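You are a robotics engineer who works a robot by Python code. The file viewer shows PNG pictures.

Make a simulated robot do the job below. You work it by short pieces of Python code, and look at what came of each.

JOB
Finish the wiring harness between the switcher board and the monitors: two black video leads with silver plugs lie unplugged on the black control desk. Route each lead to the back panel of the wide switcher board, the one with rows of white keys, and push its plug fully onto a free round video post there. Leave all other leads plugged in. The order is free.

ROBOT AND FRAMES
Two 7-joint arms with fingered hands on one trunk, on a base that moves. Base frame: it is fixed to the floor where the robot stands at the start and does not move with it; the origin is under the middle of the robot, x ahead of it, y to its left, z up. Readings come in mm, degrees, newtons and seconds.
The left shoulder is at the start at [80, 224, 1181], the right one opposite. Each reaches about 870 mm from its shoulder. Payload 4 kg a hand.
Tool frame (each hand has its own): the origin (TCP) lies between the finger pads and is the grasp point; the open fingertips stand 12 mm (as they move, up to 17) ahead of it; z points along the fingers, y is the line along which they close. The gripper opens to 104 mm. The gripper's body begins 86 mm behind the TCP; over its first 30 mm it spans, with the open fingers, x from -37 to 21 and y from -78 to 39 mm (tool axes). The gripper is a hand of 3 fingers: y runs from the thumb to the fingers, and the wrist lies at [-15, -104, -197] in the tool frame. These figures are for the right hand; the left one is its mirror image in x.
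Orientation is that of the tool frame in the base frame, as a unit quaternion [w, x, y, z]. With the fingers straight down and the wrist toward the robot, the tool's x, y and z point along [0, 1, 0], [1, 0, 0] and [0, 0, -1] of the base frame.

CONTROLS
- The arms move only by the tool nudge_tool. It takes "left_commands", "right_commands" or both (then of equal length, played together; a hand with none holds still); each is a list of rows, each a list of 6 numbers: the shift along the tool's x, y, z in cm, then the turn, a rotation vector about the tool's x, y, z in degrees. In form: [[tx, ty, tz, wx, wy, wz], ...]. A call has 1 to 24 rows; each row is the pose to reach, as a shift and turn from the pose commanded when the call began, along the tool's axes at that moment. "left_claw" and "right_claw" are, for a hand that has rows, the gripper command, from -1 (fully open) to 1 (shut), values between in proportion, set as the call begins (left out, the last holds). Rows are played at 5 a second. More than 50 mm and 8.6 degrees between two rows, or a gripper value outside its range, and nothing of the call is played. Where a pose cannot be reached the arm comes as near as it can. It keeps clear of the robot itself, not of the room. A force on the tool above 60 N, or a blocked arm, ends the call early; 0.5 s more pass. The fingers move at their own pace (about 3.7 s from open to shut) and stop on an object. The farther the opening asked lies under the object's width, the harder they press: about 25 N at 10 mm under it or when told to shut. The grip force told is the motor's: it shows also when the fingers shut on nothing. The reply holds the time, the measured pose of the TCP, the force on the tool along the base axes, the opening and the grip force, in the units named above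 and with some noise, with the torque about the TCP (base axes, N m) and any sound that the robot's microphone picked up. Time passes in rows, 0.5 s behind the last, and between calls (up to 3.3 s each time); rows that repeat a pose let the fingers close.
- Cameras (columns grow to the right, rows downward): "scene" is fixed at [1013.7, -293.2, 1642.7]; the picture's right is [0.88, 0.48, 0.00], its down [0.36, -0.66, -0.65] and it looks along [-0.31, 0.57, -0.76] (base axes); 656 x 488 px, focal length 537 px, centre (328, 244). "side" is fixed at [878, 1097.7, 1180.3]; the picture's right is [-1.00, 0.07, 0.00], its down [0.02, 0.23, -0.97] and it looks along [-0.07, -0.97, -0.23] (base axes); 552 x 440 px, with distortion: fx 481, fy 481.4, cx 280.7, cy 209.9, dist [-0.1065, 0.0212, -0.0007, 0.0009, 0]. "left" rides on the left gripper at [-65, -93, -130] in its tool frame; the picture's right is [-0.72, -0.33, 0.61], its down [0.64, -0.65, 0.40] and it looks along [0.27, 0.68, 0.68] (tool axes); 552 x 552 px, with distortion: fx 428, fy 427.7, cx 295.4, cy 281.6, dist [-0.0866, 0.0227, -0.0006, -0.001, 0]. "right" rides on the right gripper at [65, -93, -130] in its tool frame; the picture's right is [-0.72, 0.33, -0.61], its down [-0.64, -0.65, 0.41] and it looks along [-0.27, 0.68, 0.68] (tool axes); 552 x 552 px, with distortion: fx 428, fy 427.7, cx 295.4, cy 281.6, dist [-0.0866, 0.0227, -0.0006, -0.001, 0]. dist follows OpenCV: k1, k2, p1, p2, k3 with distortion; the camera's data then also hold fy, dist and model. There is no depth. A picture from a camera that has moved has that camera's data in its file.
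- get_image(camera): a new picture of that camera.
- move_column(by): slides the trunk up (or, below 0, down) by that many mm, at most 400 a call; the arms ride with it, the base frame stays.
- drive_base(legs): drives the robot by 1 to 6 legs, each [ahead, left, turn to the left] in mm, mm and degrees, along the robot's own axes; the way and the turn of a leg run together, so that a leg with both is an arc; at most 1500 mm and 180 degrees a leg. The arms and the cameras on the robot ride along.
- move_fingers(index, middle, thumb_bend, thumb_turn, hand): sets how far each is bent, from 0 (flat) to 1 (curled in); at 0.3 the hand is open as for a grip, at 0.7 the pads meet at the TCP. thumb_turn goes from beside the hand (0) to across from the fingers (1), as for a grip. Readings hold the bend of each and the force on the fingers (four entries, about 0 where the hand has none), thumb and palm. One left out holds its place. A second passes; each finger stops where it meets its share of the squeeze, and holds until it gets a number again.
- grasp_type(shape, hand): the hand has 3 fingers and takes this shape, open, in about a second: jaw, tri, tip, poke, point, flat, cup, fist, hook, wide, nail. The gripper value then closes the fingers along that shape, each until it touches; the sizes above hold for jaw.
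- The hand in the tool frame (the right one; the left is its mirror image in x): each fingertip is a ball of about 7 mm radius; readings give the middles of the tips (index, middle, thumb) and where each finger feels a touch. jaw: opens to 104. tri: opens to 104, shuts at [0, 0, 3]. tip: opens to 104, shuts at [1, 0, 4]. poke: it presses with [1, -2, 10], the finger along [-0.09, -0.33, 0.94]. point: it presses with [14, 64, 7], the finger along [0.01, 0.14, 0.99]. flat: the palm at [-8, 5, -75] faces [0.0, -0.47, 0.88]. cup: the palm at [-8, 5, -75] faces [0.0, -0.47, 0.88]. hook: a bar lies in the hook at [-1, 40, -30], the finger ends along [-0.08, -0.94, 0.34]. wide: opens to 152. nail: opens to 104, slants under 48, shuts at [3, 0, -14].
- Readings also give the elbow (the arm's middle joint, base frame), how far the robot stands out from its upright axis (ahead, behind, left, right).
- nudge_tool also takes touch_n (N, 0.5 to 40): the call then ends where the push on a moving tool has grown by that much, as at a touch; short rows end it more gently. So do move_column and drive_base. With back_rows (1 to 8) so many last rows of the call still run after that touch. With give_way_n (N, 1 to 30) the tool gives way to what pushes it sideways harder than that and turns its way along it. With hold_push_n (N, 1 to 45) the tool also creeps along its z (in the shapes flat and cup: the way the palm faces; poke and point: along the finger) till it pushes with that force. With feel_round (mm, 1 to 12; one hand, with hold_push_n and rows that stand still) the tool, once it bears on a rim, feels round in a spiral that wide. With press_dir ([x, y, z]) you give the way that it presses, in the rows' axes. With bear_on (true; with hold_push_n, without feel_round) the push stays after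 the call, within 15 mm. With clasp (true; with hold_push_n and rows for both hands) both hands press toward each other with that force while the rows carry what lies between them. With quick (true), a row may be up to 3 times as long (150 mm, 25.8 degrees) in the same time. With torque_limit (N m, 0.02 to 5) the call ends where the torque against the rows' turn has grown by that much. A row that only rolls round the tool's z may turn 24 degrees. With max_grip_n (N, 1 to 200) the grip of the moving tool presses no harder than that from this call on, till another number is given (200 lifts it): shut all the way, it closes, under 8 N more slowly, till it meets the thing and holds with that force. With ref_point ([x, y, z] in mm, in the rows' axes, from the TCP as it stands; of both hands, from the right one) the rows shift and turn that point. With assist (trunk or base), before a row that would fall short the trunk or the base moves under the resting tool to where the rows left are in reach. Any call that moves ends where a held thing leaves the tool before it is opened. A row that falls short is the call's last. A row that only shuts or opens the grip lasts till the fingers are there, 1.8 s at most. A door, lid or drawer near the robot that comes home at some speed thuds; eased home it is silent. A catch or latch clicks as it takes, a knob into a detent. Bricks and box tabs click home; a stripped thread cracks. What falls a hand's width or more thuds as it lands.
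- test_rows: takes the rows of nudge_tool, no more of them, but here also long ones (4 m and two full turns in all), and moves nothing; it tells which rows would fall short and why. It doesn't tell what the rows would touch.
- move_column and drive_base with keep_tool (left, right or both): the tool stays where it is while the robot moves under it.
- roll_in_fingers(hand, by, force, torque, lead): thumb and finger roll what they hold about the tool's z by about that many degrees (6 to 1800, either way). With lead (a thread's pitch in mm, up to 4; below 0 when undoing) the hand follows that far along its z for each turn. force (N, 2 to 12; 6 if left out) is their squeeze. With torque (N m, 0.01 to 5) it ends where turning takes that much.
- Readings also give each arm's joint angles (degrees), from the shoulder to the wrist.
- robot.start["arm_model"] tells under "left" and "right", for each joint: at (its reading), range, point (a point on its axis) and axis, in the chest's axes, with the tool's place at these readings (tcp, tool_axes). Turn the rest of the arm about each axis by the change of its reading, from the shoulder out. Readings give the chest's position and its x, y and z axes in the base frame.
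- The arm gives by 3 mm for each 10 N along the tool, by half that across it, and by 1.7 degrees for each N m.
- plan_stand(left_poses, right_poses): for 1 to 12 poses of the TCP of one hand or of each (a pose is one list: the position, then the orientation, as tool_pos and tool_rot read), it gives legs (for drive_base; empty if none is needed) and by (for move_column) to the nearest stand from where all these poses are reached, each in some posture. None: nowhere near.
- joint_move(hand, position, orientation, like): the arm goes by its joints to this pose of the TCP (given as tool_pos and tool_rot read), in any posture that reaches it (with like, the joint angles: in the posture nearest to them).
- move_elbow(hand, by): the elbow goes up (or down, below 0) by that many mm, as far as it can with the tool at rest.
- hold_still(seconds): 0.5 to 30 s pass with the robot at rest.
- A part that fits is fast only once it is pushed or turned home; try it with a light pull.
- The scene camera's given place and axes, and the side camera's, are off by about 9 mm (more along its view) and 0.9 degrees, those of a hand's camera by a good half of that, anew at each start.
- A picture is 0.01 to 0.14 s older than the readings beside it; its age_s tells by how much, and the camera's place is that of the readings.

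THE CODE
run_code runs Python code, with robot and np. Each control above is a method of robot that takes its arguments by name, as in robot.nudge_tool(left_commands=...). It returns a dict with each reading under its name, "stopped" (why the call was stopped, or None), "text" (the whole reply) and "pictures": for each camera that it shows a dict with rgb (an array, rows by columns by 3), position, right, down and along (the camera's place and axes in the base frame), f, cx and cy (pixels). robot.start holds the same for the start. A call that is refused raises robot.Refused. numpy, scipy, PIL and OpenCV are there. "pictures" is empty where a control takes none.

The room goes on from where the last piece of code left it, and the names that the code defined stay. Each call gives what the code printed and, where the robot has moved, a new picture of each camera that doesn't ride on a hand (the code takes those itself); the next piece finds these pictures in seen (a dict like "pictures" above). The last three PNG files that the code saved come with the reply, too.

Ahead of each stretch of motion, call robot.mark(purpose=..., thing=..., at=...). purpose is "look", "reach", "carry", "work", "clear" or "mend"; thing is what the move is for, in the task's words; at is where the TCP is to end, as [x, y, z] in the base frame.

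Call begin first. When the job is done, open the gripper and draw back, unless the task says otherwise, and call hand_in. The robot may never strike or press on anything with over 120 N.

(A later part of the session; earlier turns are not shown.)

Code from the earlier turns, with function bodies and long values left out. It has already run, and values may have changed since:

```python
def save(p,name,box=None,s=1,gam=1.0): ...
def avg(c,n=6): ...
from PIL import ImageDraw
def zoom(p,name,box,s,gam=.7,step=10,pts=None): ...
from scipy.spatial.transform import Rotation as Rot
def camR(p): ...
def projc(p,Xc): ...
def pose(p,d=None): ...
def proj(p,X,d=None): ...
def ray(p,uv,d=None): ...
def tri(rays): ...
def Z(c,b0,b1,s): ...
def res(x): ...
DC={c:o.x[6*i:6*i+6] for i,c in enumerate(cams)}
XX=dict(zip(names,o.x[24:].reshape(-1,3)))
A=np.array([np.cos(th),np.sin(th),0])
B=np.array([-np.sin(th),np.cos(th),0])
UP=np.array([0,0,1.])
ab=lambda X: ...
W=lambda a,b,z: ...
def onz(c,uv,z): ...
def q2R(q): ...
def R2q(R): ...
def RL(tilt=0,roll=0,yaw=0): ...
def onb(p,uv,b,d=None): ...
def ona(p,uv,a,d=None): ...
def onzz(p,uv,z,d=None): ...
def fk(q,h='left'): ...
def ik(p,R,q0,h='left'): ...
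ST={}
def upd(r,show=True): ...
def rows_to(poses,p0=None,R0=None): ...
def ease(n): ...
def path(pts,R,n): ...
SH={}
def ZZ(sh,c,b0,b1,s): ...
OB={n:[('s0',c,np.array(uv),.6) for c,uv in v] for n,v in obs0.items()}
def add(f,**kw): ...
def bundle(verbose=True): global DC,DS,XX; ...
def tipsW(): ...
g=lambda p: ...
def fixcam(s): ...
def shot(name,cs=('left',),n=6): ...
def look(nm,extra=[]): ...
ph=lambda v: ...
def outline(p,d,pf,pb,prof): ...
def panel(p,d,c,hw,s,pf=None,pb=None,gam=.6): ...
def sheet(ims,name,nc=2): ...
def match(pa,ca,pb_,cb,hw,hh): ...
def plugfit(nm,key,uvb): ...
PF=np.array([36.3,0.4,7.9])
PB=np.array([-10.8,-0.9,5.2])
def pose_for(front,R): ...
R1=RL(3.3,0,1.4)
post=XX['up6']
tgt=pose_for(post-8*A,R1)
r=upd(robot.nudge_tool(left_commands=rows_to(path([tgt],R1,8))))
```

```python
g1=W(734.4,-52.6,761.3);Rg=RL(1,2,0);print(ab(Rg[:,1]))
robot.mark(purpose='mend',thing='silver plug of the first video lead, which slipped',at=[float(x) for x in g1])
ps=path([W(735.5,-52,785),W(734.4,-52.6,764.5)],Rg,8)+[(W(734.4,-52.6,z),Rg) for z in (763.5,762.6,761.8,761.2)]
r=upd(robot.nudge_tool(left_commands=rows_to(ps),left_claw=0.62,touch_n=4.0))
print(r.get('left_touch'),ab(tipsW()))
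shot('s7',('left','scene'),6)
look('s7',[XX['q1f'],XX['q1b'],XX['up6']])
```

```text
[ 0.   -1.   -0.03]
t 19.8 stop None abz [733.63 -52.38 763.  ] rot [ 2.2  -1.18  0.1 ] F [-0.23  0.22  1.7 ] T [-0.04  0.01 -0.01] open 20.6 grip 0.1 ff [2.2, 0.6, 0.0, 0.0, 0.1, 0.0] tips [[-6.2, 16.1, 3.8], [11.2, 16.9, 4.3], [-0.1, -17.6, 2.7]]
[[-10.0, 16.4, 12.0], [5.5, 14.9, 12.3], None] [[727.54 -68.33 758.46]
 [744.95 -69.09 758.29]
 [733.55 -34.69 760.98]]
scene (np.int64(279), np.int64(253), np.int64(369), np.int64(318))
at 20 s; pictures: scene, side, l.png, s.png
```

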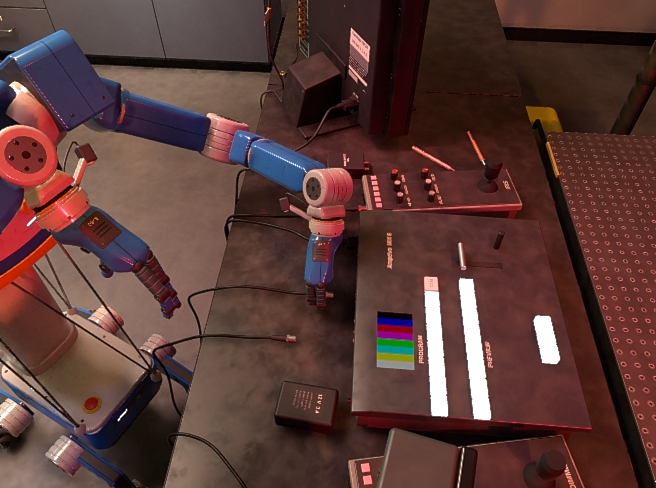

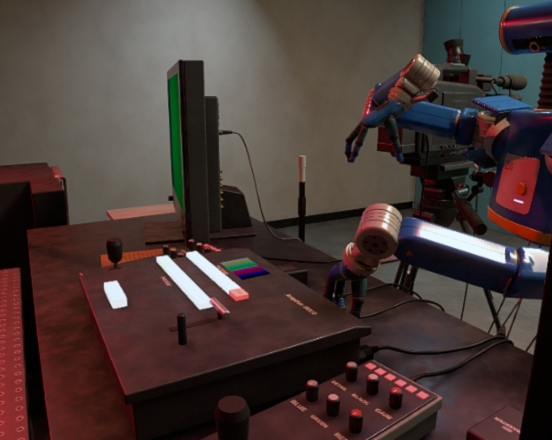

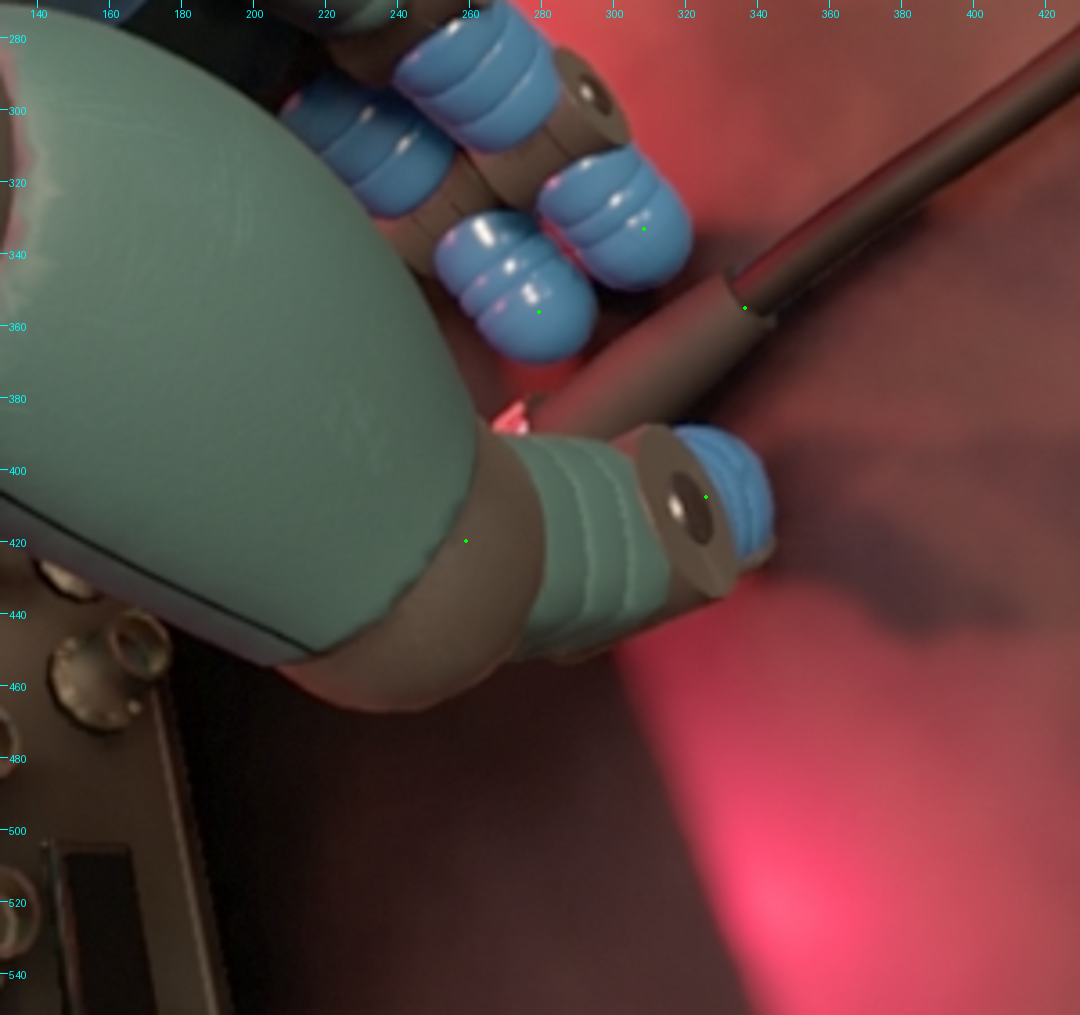

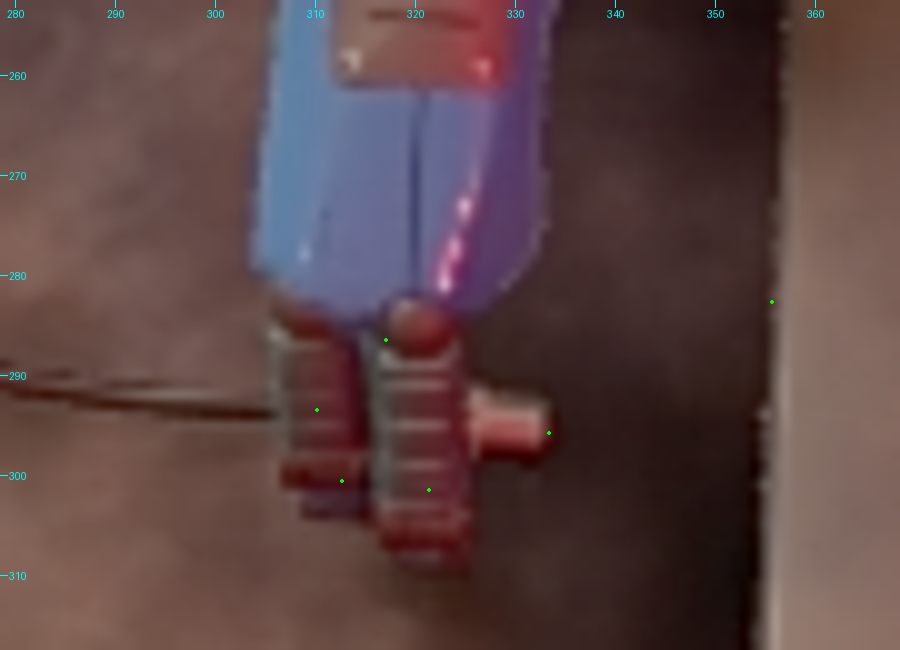

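```python
tg=ST['p']+W(0.7,0,-1.0)
r=upd(robot.nudge_tool(left_commands=rows_to([(tg,RL(1,-1,0))]*4),left_claw=1.0,max_grip_n=7))
print(r.get('left_touch'),ab(tipsW()))
shot('s8',('left','scene'),6)
look('s8',[XX['q1f'],XX['q1b'],XX['up6']])
```

```text
t 21.1 stop None abz [734.94 -51.44 762.8 ] rot [-0.92 -0.97 -0.01] F [-0.42  1.95  3.8 ] T [0.13 0.   0.  ] open 8.5 grip 7.2 ff [2.7, 2.3, 0.0, 0.1, 9.4, 0.0] tips [[-6.3, 8.7, 2.7], [11.2, 9.1, 4.0], [-0.8, -13.1, 2.9]]
[[-6.3, 2.1, 4.4], [13.6, 5.4, 5.0], [-0.4, -11.9, 7.1]] [[728.68 -60.19 760.13]
 [746.2  -60.61 759.14]
 [734.2  -38.39 759.68]]
scene (np.int64(280), np.int64(253), np.int64(370), np.int64(318))
at 21 s; pictures: scene, side, l.png, s.png
```

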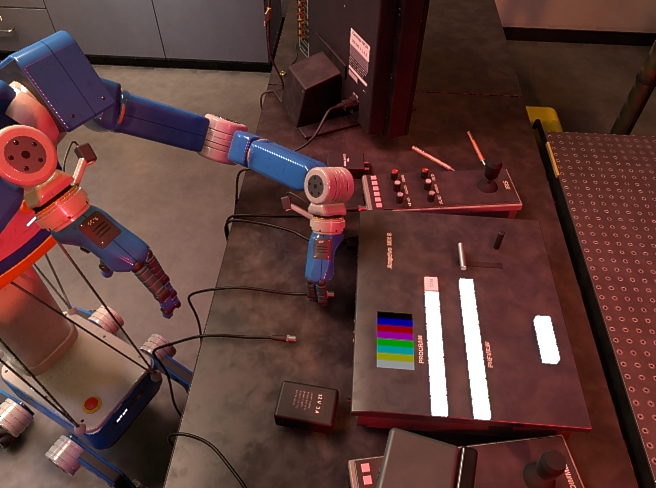

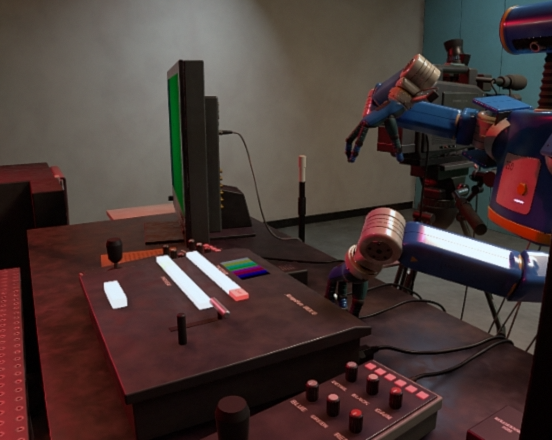

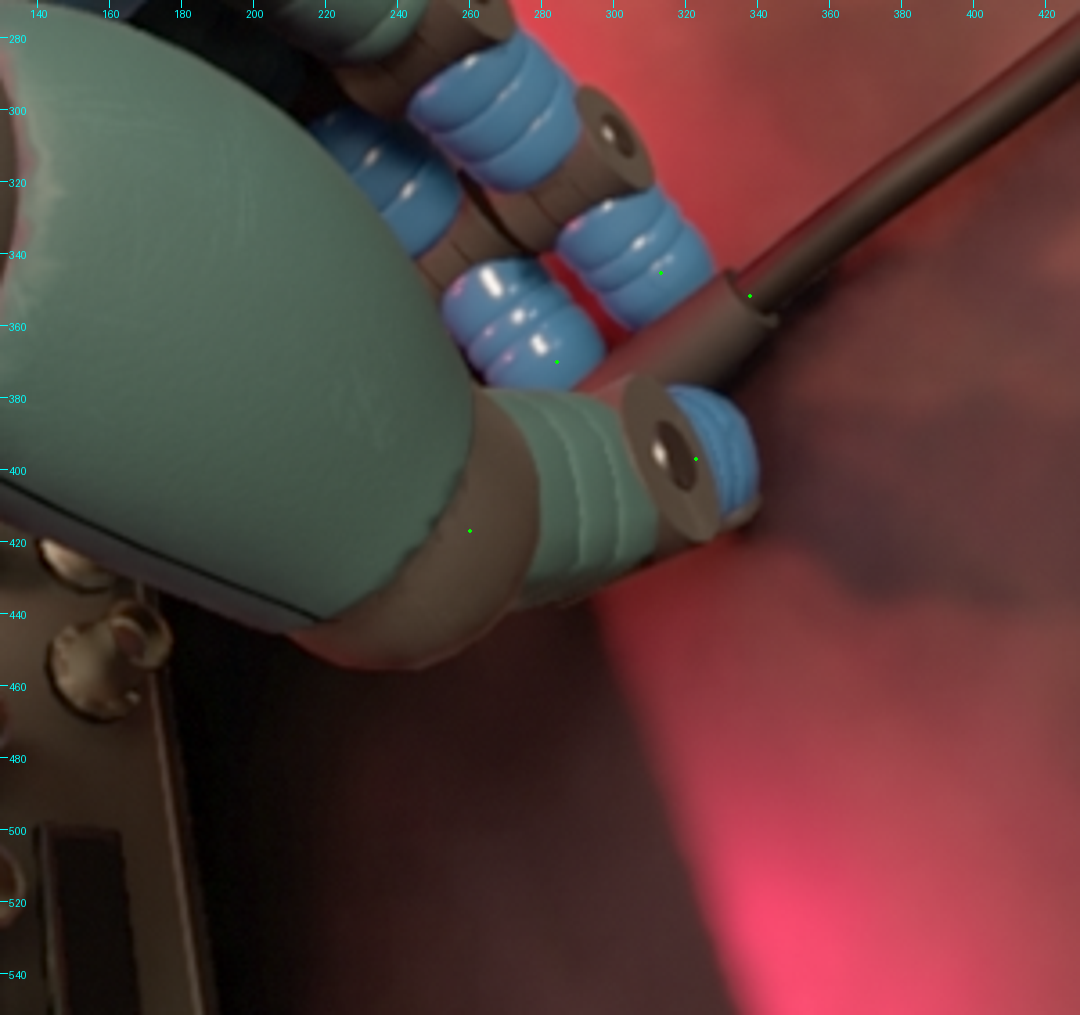

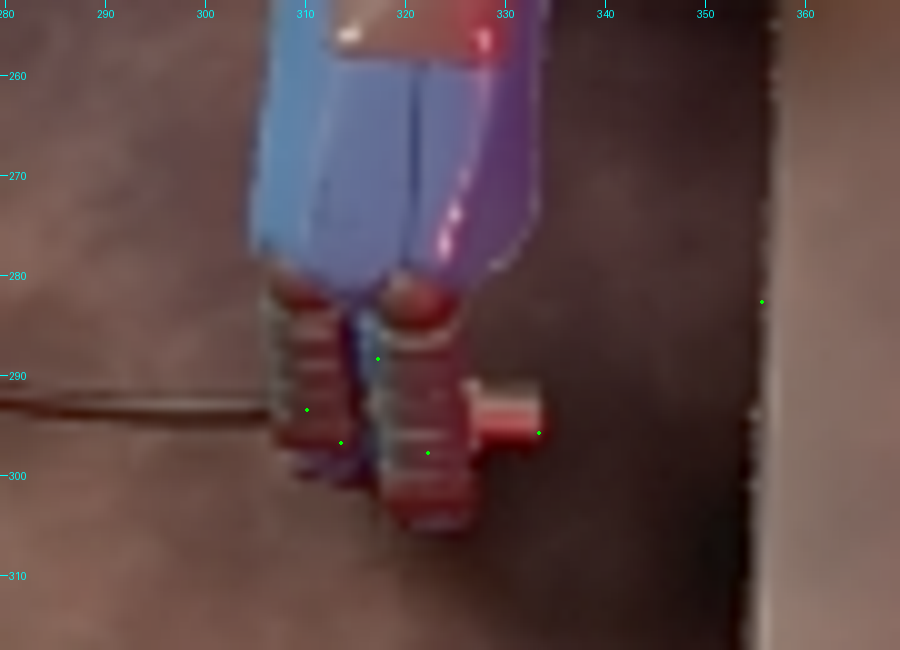

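```python
PF=ST['R'].T@(W(767.8,-49.5,756.3)-ST['p']);PB=ST['R'].T@(W(720.9,-50.8,757.9)-ST['p']);print(PF,PB)
post=W(811.3,-45.0,794.4)
R1=RL(3,0,-1.0);print(ab(R1@(PF-PB)))
tgt=pose_for(post-8*A,R1);print(ab(tgt))
robot.mark(purpose='carry',thing='first video lead to a free video post',at=[float(x) for x in tgt])
r=upd(robot.nudge_tool(left_commands=rows_to(path([W(742,-50,787),tgt],R1,7))))
print(r.get('left_touch'),ab(ph(PF)))
shot('s9',('left','scene'),10)
def cmp(a,b):
    ims=[]
    for k in(a,b):
        s=SH[k];f=s['p']+s['R']@PF;bb=s['p']+s['R']@PB
        ims.append(panel(s['scene'],DC['scene'],proj(s['scene'],f-25*A,DC['scene'])[0],30,10,f,bb)[0])
    for k in(a,b):
        s=SH[k];f=s['p']+s['R']@PF;bb=s['p']+s['R']@PB
        ims.append(panel(s['left'],DC['left'],(310,365),60,5,f,bb)[0])
    sheet(ims,'m.png')
    s=SH[b];i,bx=panel(s['left'],DC['left'],(265,420),105,5,s['p']+s['R']@PF,s['p']+s['R']@PB)
    dr=ImageDraw.Draw(i)
    for o in outline(s['left'],DC['left'],post,post+A,[(0,4.8),(10,4.8)]): dr.line([tuple(q) for q in (o-bx[:2]+.5)*5],fill=(255,255,0))
    i.save('l.png')
cmp('s8','s9')
```

```text
[32.74 -2.06  7.03] [-14.12  -0.72   4.65]
[46.94  0.52  0.08]
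[770.2  -46.48 799.7 ]
t 23.2 stop None abz [771.23 -46.18 797.2 ] rot [-0.45 -2.6  -0.71] F [-0.85  0.06 -0.9 ] T [ 0.01 -0.07 -0.02] open 9.2 grip 4.7 ff [2.8, 1.7, 0.1, 0.0, 4.5, 0.0] tips [[-6.3, 8.7, 2.7], [11.2, 9.6, 3.8], [-0.8, -13.1, 2.9]]
[[-6.4, 4.4, 4.2], [12.1, 4.6, 4.9], [-0.5, -6.6, 3.1]] [804.28 -44.58 791.65]
at 23 s; pictures: scene, side, m.png, l.png
```

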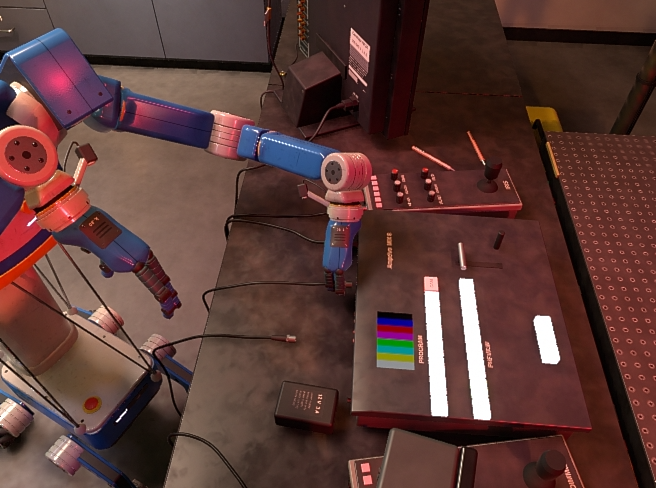

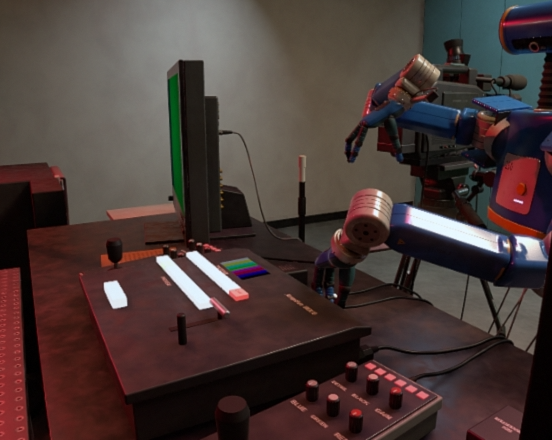

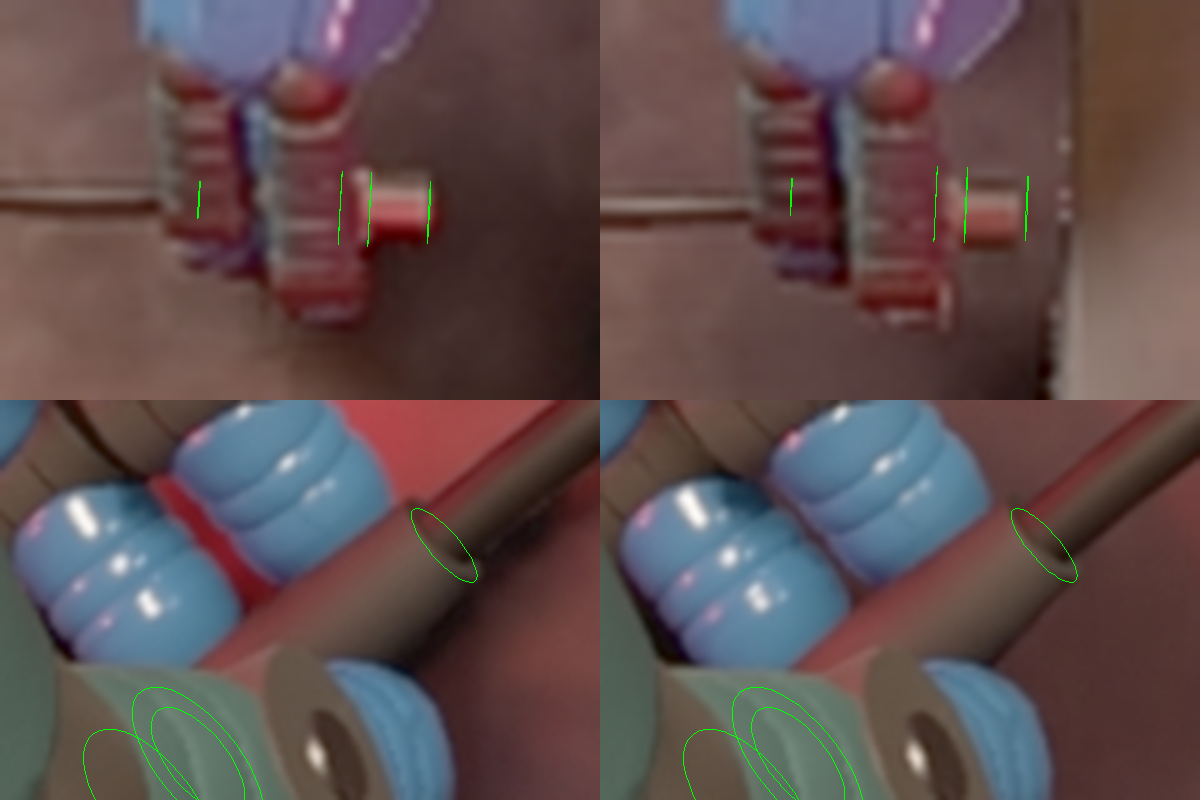

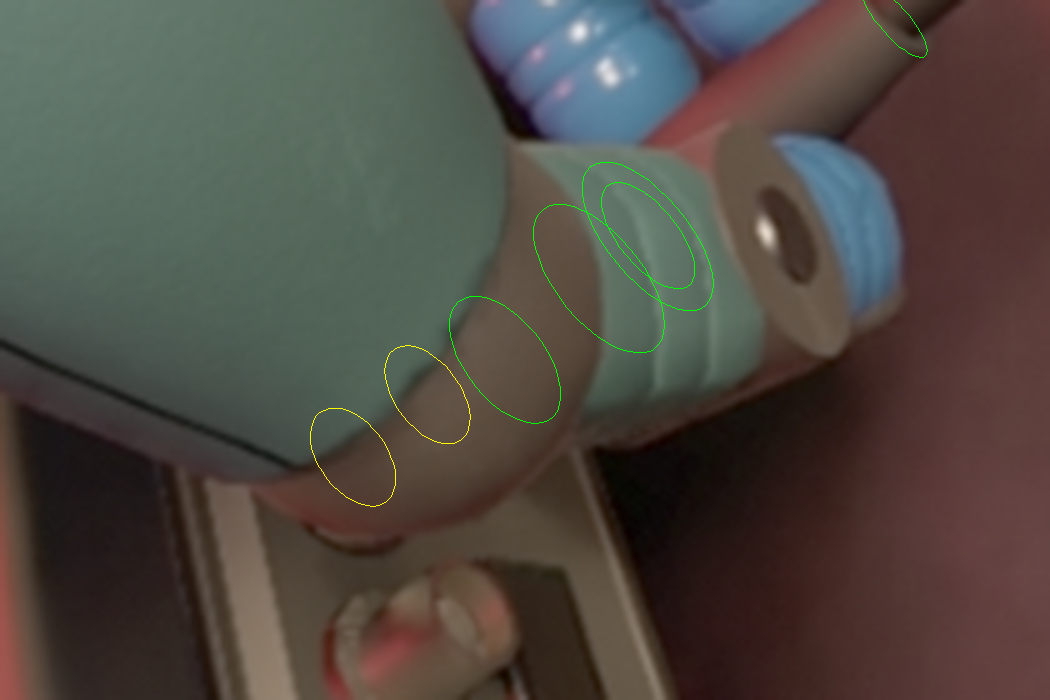

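```python
R1=RL(3,0,-0.8)
end=pose_for(post+11.5*A+0.2*UP,R1)
robot.mark(purpose='work',thing='push the first plug onto the free video post',at=[float(x) for x in end])
ps=[(pose_for(post+d*A+dz*UP,R1),R1) for d,dz in [(-6,-1),(-4.5,.2),(-3,.2),(-1.8,.2),(-.8,.2),(.2,.2),(1.2,.2),(2.2,.2),(3.5,.2),(5,.2),(6.5,.2),(8,.2),(9.3,.2),(10.5,.2),(11.5,.2)]]
r=upd(robot.nudge_tool(left_commands=rows_to(ps),left_claw=1.0,max_grip_n=10,touch_n=5))
print(r.get('left_touch'),ab(ph(PF)),[l for l in r['text'].split('\n') if not l.startswith(('left_','right_','chest'))])
shot('s10',('left','scene'),10)
cmp('s9','s10')
```

```text
t 26.4 stop stopped in row 14 (left hand): the force on the tool changed by as much as was asked; the commanded pose now lies on the row's line, as far along as the tool got abz [782.24 -47.59 799.7 ] rot [ 0.09 -2.84 -0.93] F [-1.56 -0.05  0.  ] T [-0.01  0.   -0.02] open 6.7 grip 9.7 ff [5.5, 3.2, 0.1, 0.0, 8.4, 0.1] tips [[-5.5, 8.5, 4.3], [11.1, 8.7, 3.3], [-0.7, -12.4, 2.7]]
[[-6.3, 5.0, 3.8], [12.5, 3.9, 3.4], [-1.5, -6.8, 3.1]] [815.32 -46.06 794.31] ['time_s: 26.4', "left joints allow a turn about the tool's z of: [70.0, -130.0]", 'trunk travel left (down, up): [-484.0, 456.0]', 'robot x, y, heading: [90.9, 4.4, -0.1]', 'stands out: [680.0, 344.0, 500.0, 418.0]', "stopped in row 14 (left hand): the force on the tool changed by as much as was asked; the commanded pose now lies on the row's line, as far along as the tool got"]
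at 26 s; pictures: scene, side, m.png, l.png
```

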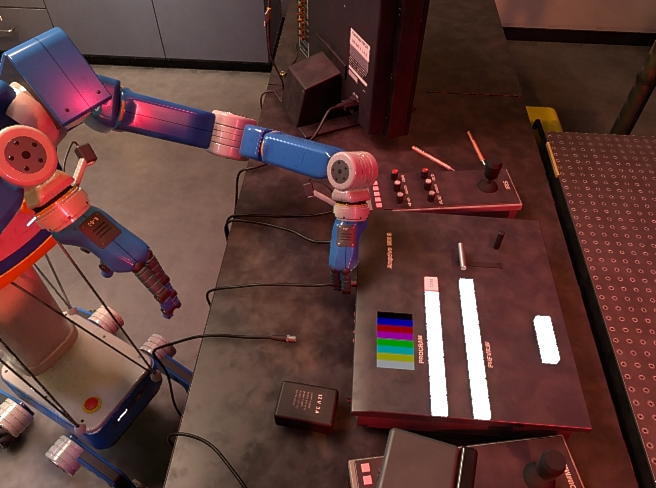

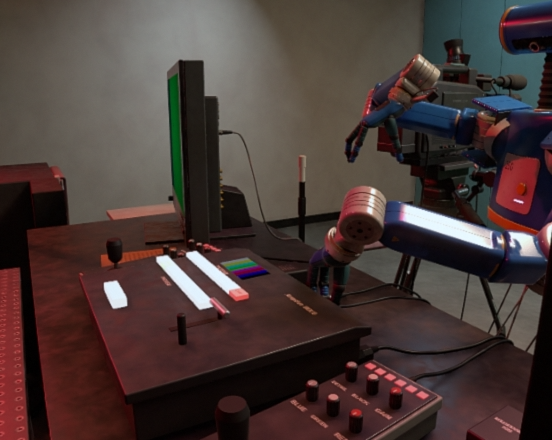

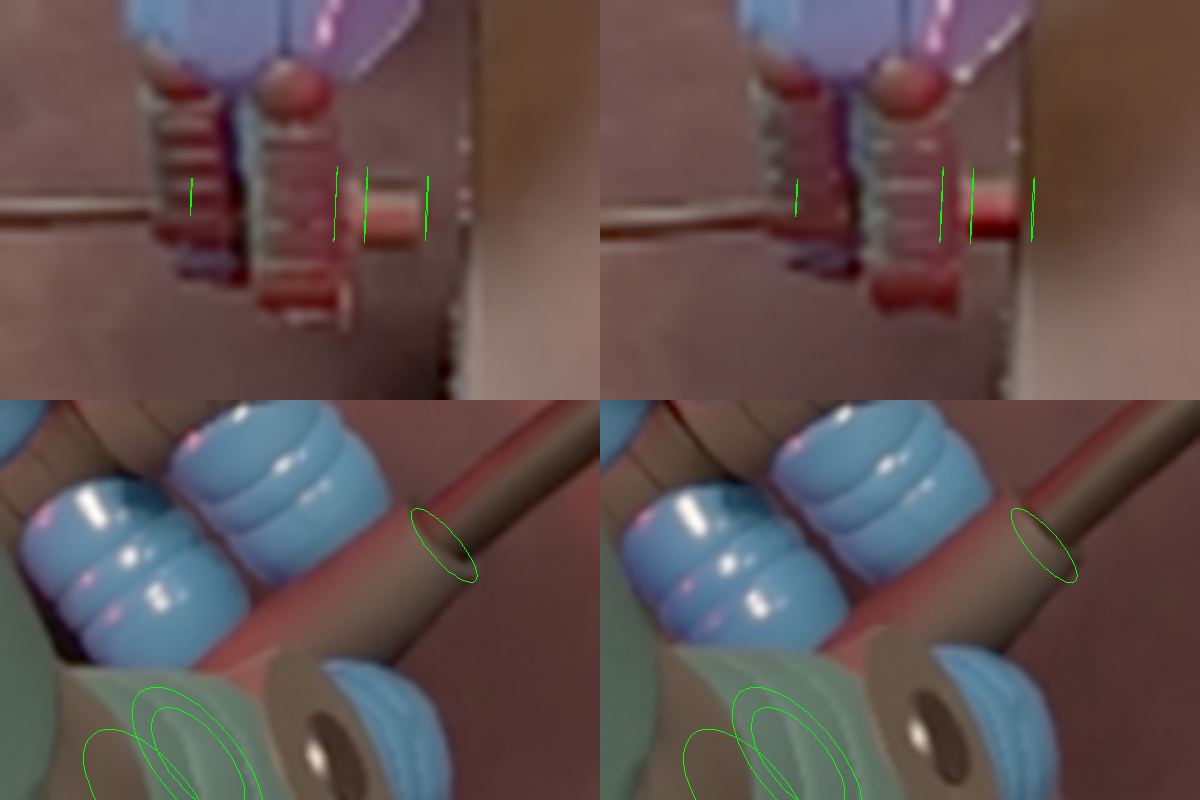

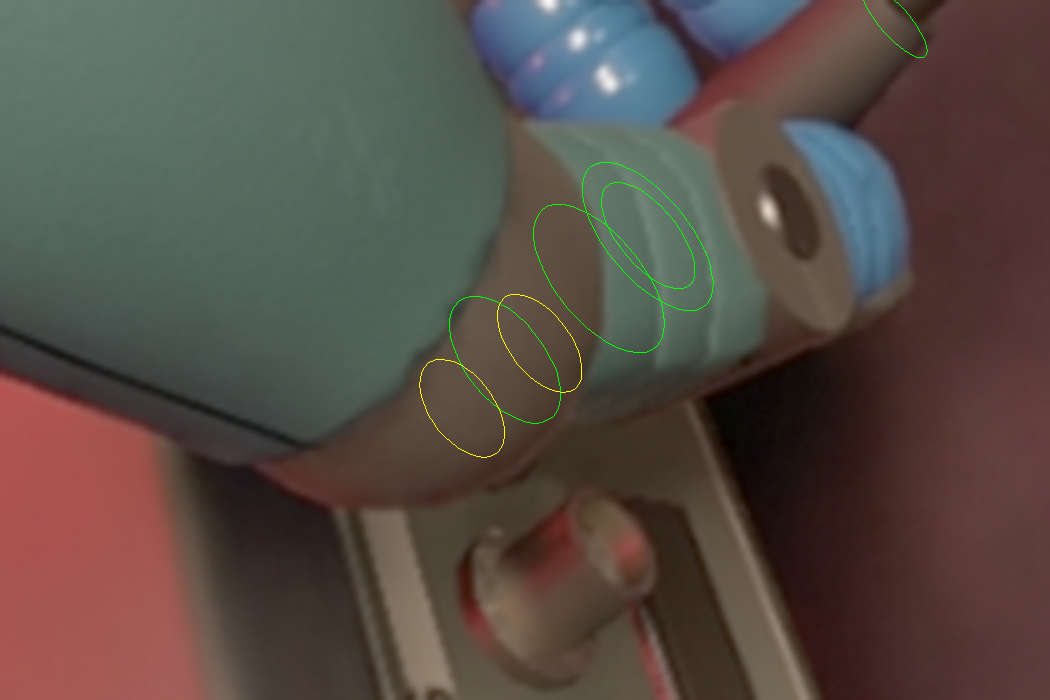

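```python
s=SH['s10']
u5=W(811.3,ab(XX['up5'])[1],794.4)
ims=[]
for k in('s6','s9','s10'):
    s=SH[k];c=proj(s['left'],XX['up5']+4*A,DC['left'])[0];i,bx=panel(s['left'],DC['left'],c,36,8);dr=ImageDraw.Draw(i)
    for o in outline(s['left'],DC['left'],XX['up5'],XX['up5']+A,[(0,4.8),(10,6.8)])+outline(s['left'],DC['left'],post,post+A,[(0,4.8),(10,7.5)]): dr.line([tuple(q) for q in (o-bx[:2]+.5)*8],fill=(255,255,0))
    ims.append(i)
    c=proj(s['scene'],post-10*A,DC['scene'])[0];i,bx=panel(s['scene'],DC['scene'],c,15,19);dr=ImageDraw.Draw(i)
    for o in outline(s['scene'],DC['scene'],post,post-A,[(0,6.3),(10,6.3)]): dr.line([tuple(q) for q in (o-bx[:2]+.5)*19],fill=(255,255,0))
    ims.append(i)
sheet(ims,'m.png')
```

```text
at 26 s; pictures: m.png
```

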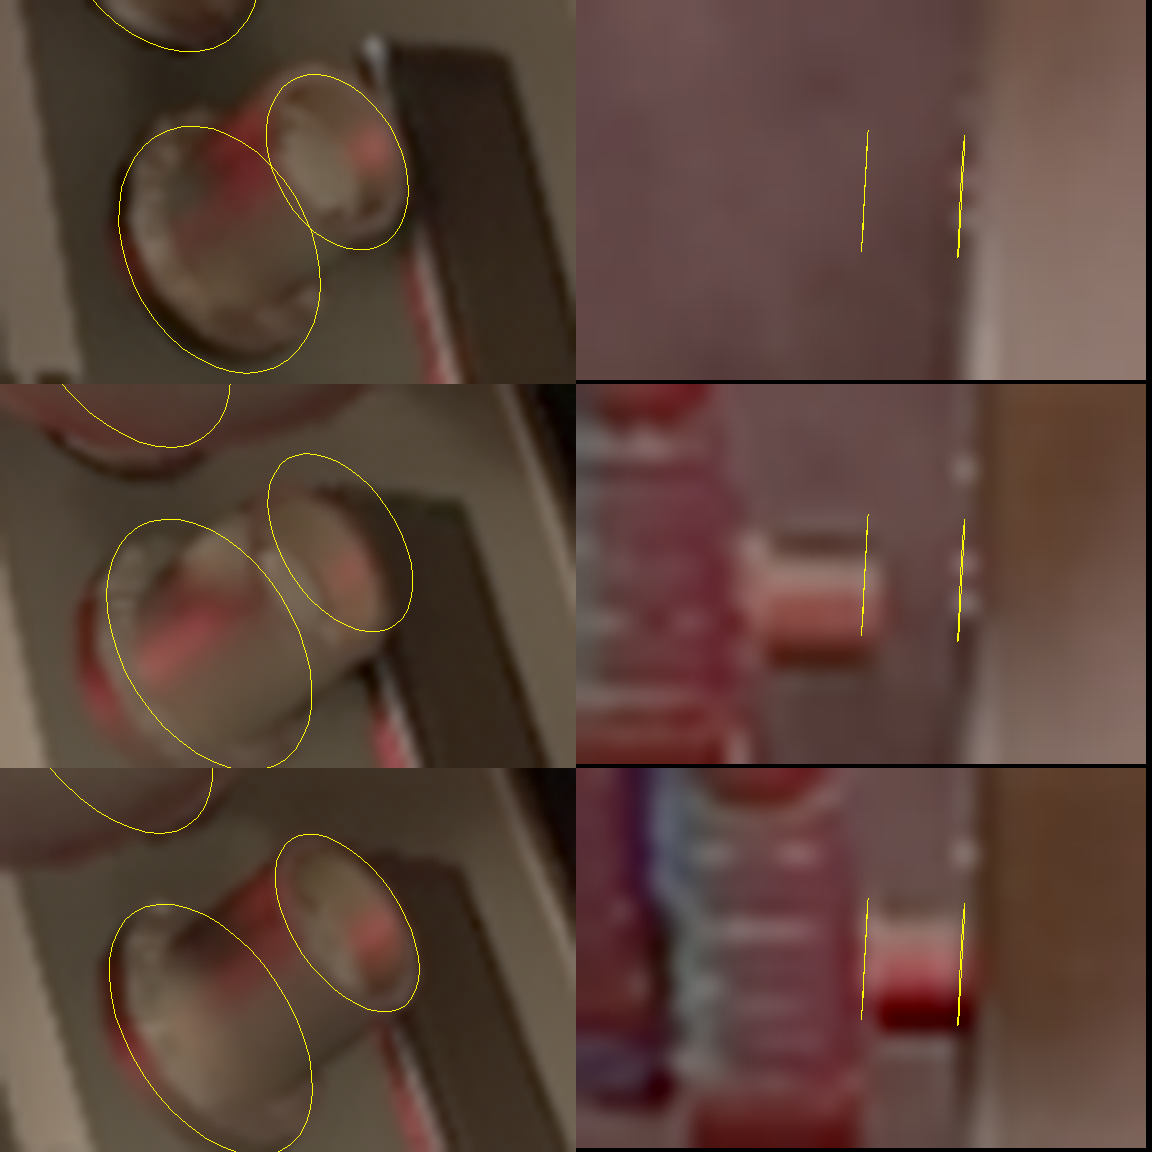

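```python
def msg(r): print([l for l in r['text'].split('\n') if not l.startswith(('left_','right_','chest','left joints','trunk','robot x','stands'))])
p0=ST['p'].copy();R0=ST['R'].copy()
ps=[(p0+d*A+0.4*B,R0) for d in np.arange(1.5,16.6,1.25)]
r=upd(robot.nudge_tool(left_commands=rows_to(ps),left_claw=1.0,max_grip_n=15,touch_n=15));msg(r)
print(r.get('left_touch'),ab(ph(PF)))
shot('s11',('left','scene'),10)
cmp('s10','s11')
```

```text
t 29.5 stop stopped in row 13 (left hand): the force on the tool changed by as much as was asked; the commanded pose now lies on the row's line, as far along as the tool got abz [790.89 -49.36 799.8 ] rot [ 0.25 -2.63 -1.18] F [-5.52 -0.77  0.4 ] T [0.   0.01 0.  ] open 4.8 grip 15.4 ff [8.1, 5.4, 0.0, 0.0, 13.9, 0.0] tips [[-6.7, 9.0, 3.6], [11.1, 8.7, 3.3], [-4.0, -11.7, 3.6]]
['time_s: 29.5', "stopped in row 13 (left hand): the force on the tool changed by as much as was asked; the commanded pose now lies on the row's line, as far along as the tool got"]
[[-7.2, 4.6, 5.1], [8.8, 3.6, 5.3], [-3.5, -6.8, 5.0]] [823.96 -47.95 794.3 ]
at 30 s; pictures: scene, side, m.png, l.png
```

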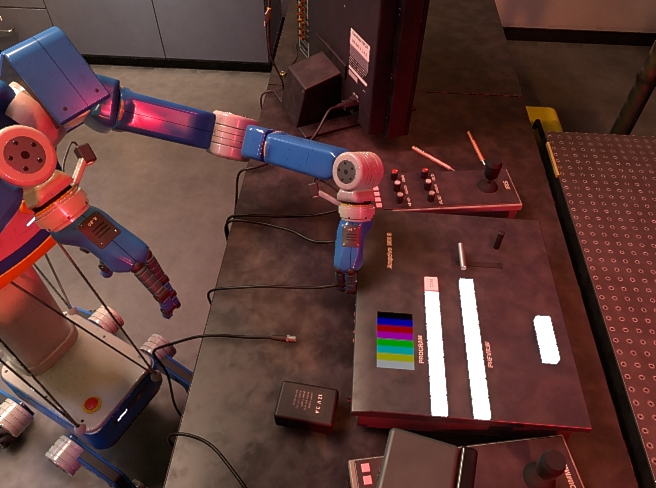

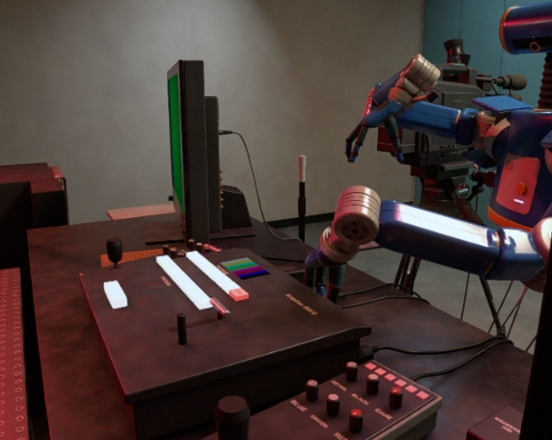

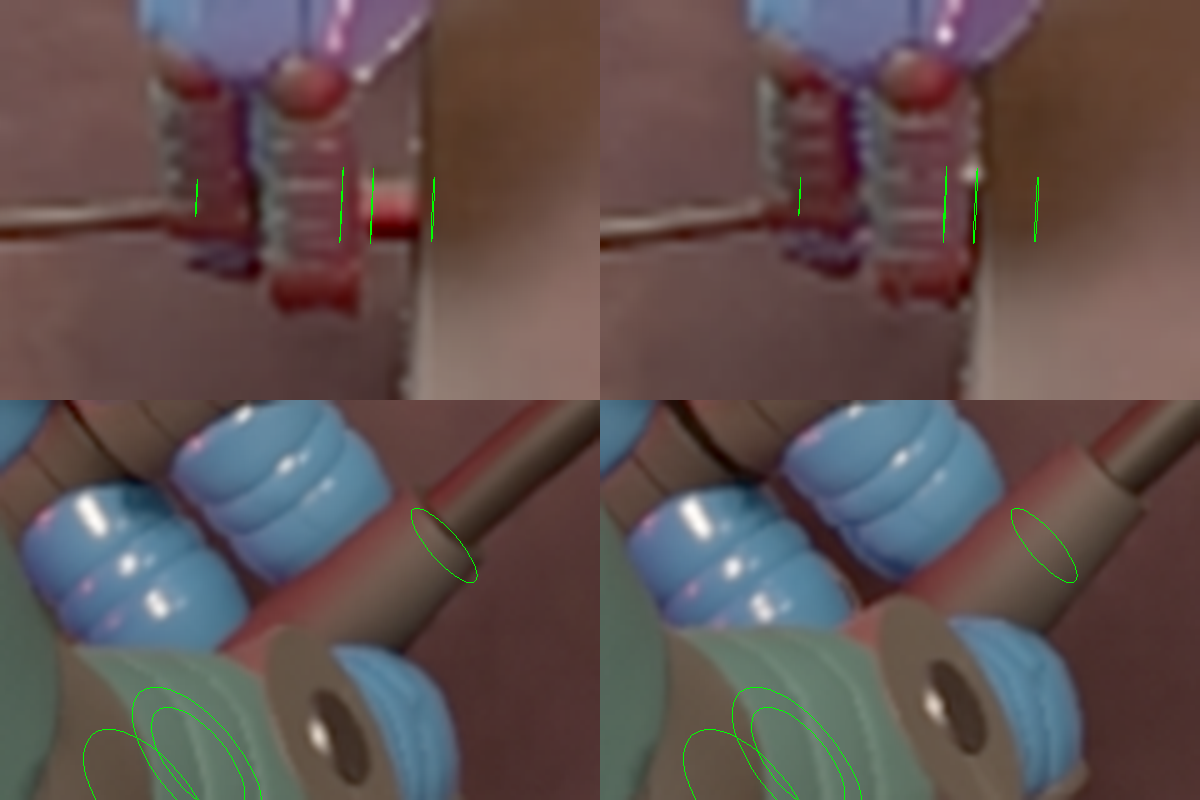

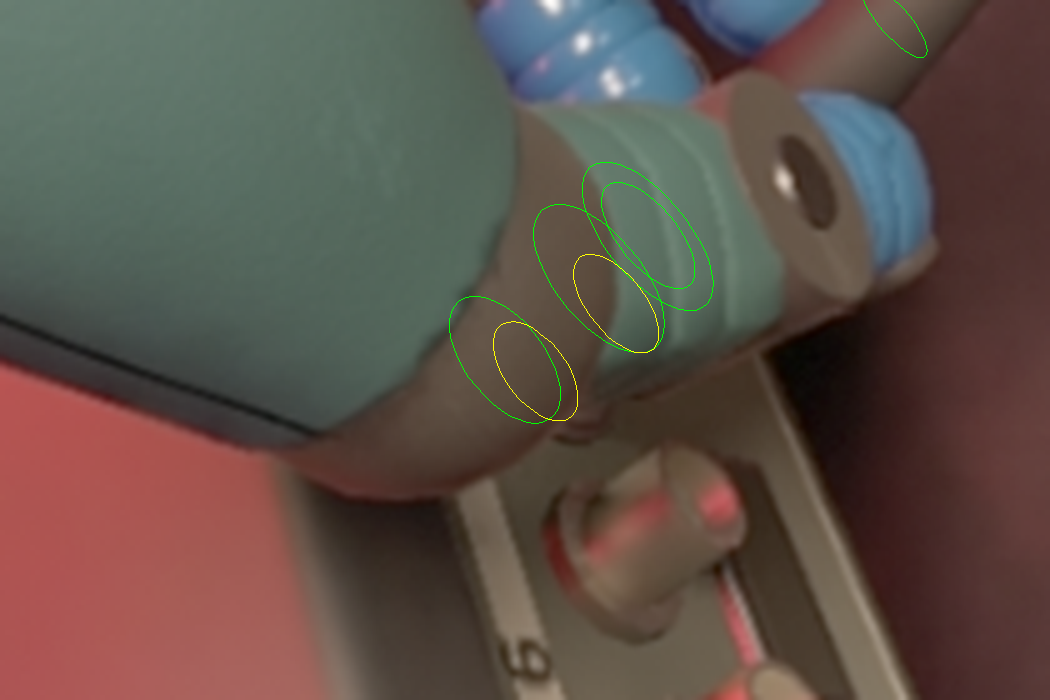

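```python
def tool_offset(k,uv5):
    s=SH[k];X=ona(s['left'],uv5,ab(XX['up5'])[0],DC['left']);X2=onzz(s['left'],uv5,XX['up5'][2],DC['left']);return ab(X2-XX['up5'])
for k,(x,y),(x5,y5) in [('s9',(444,545),(470,612)),('s10',(451,531),(611,546)),('s11',(512,477),(704,497))]:
    uv=np.array([250+x/5-.5,325+(y-400)/5-.5]);s=SH[k]
    print(k,[ab(onzz(s['left'],uv,z,DC['left'])) for z in (791.6,794.4)],tool_offset(k,(160+x5/5-.5,350+y5/5-.5)))
s=SH['s11']
i,bx=panel(s['left'],DC['left'],(335,370),105,5,W(817,-45,794.4),W(770,-45,794.4));i.save('l.png')
zoom(s['scene'],'s.png',(290,240,380,310),11,gam=.55,pts=proj(s['scene'],[W(a,-45,794.4) for a in range(740,815,10)],DC['scene']))
```

```text
s9 [array([757.82, -45.57, 791.6 ]), array([756.66, -43.61, 794.4 ])] [2.34 0.32 0.  ]
s10 [array([768.76, -49.15, 791.6 ]), array([767.62, -47.21, 794.4 ])] [0.29 0.26 0.  ]
s11 [array([770.6 , -51.02, 791.6 ]), array([769.62, -49.09, 794.4 ])] [-0.67 -0.05  0.  ]
at 30 s; pictures: l.png, s.png
```

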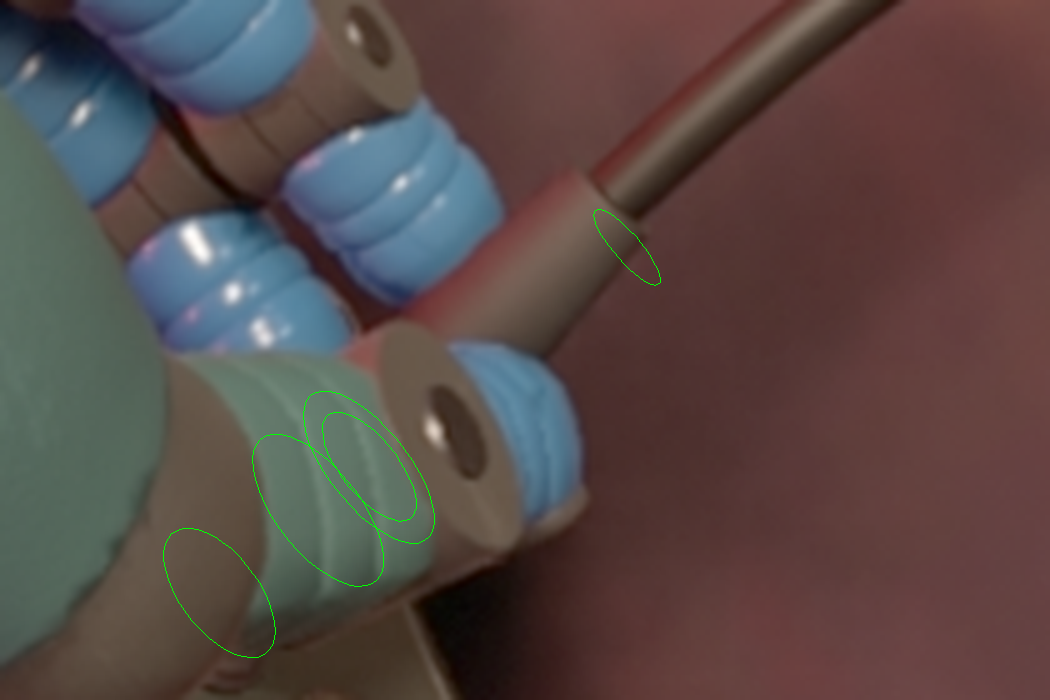

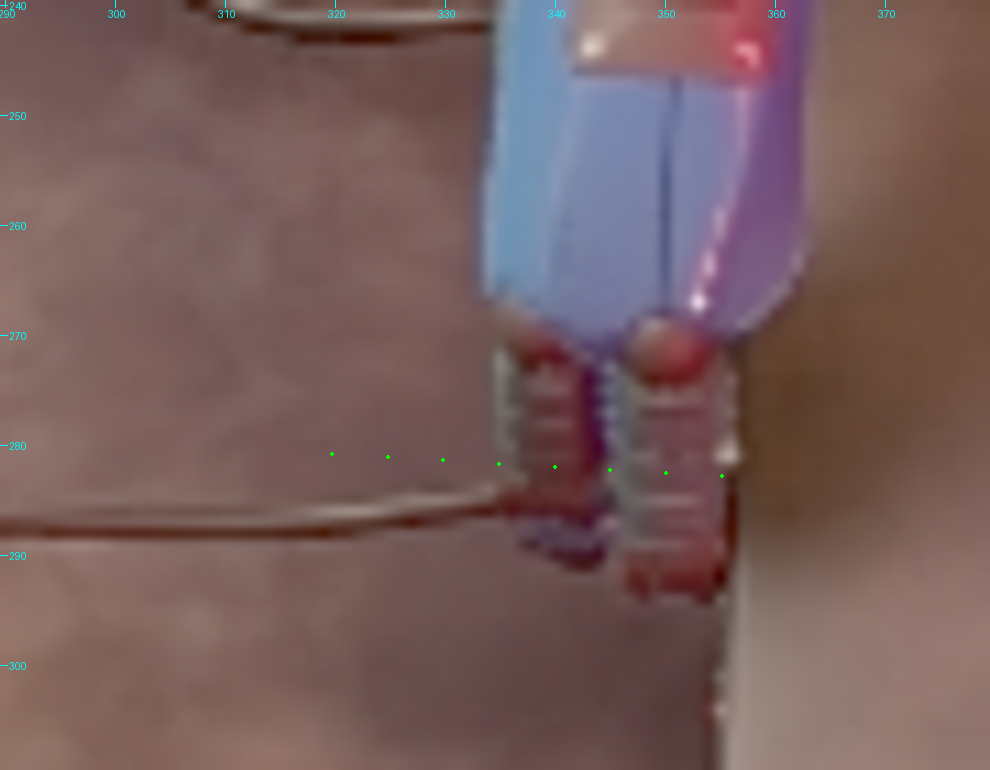

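```python
p0=ST['p'].copy();R0=ST['R'].copy();piv=W(814,-45,794.4)
def sw(k):
    Q=Rot.from_rotvec(np.radians(-5.5*k)*UP).as_matrix();return piv+Q@(p0-piv)+k*W(-.5,.3,1.0),Q@R0
ps=[sw(.4),sw(.8),sw(1)]+[(sw(1)[0]+d*(A+.08*B),sw(1)[1]) for d in np.arange(1.3,11.8,1.3)]
r=upd(robot.nudge_tool(left_commands=rows_to(ps),left_claw=1.0,max_grip_n=22,touch_n=14));msg(r)
print(r.get('left_touch'))
shot('s12',('left','scene'),10)
def insp(k,front):
    s=SH[k];b,z=ab(post)[1:]
    i,bx=panel(s['left'],DC['left'],(335,385),135,4,W(front,b,z),W(front-46.8,b,z));i.save('l.png');print(bx)
    c=proj(s['scene'],post,DC['scene'])[0].round().astype(int)
    zoom(s['scene'],'s.png',(c[0]-66,c[1]-43,c[0]+24,c[1]+27),11,gam=.55,pts=proj(s['scene'],[W(a,b,z) for a in range(740,815,10)],DC['scene']))
insp('s12',820.5)
```

```text
t 32.1 stop None abz [796.7  -46.29 804.  ] rot [-0.01 -3.28 -6.89] F [-16.48  -0.92   3.9 ] T [ 0.01 -0.05 -0.16] open 4.9 grip 5.2 ff [0.0, 8.3, 0.0, 0.0, 10.5, 0.0] tips [[-5.5, 5.6, 3.0], [11.2, 8.4, 3.1], [-5.8, -6.1, 1.0]]
['time_s: 32.1']
[None, [16.4, 29.0, -19.1], [-2.0, -5.1, 6.5]]
(np.int64(200), np.int64(295), np.int64(470), np.int64(475))
at 32 s; pictures: scene, side, l.png, s.png
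```

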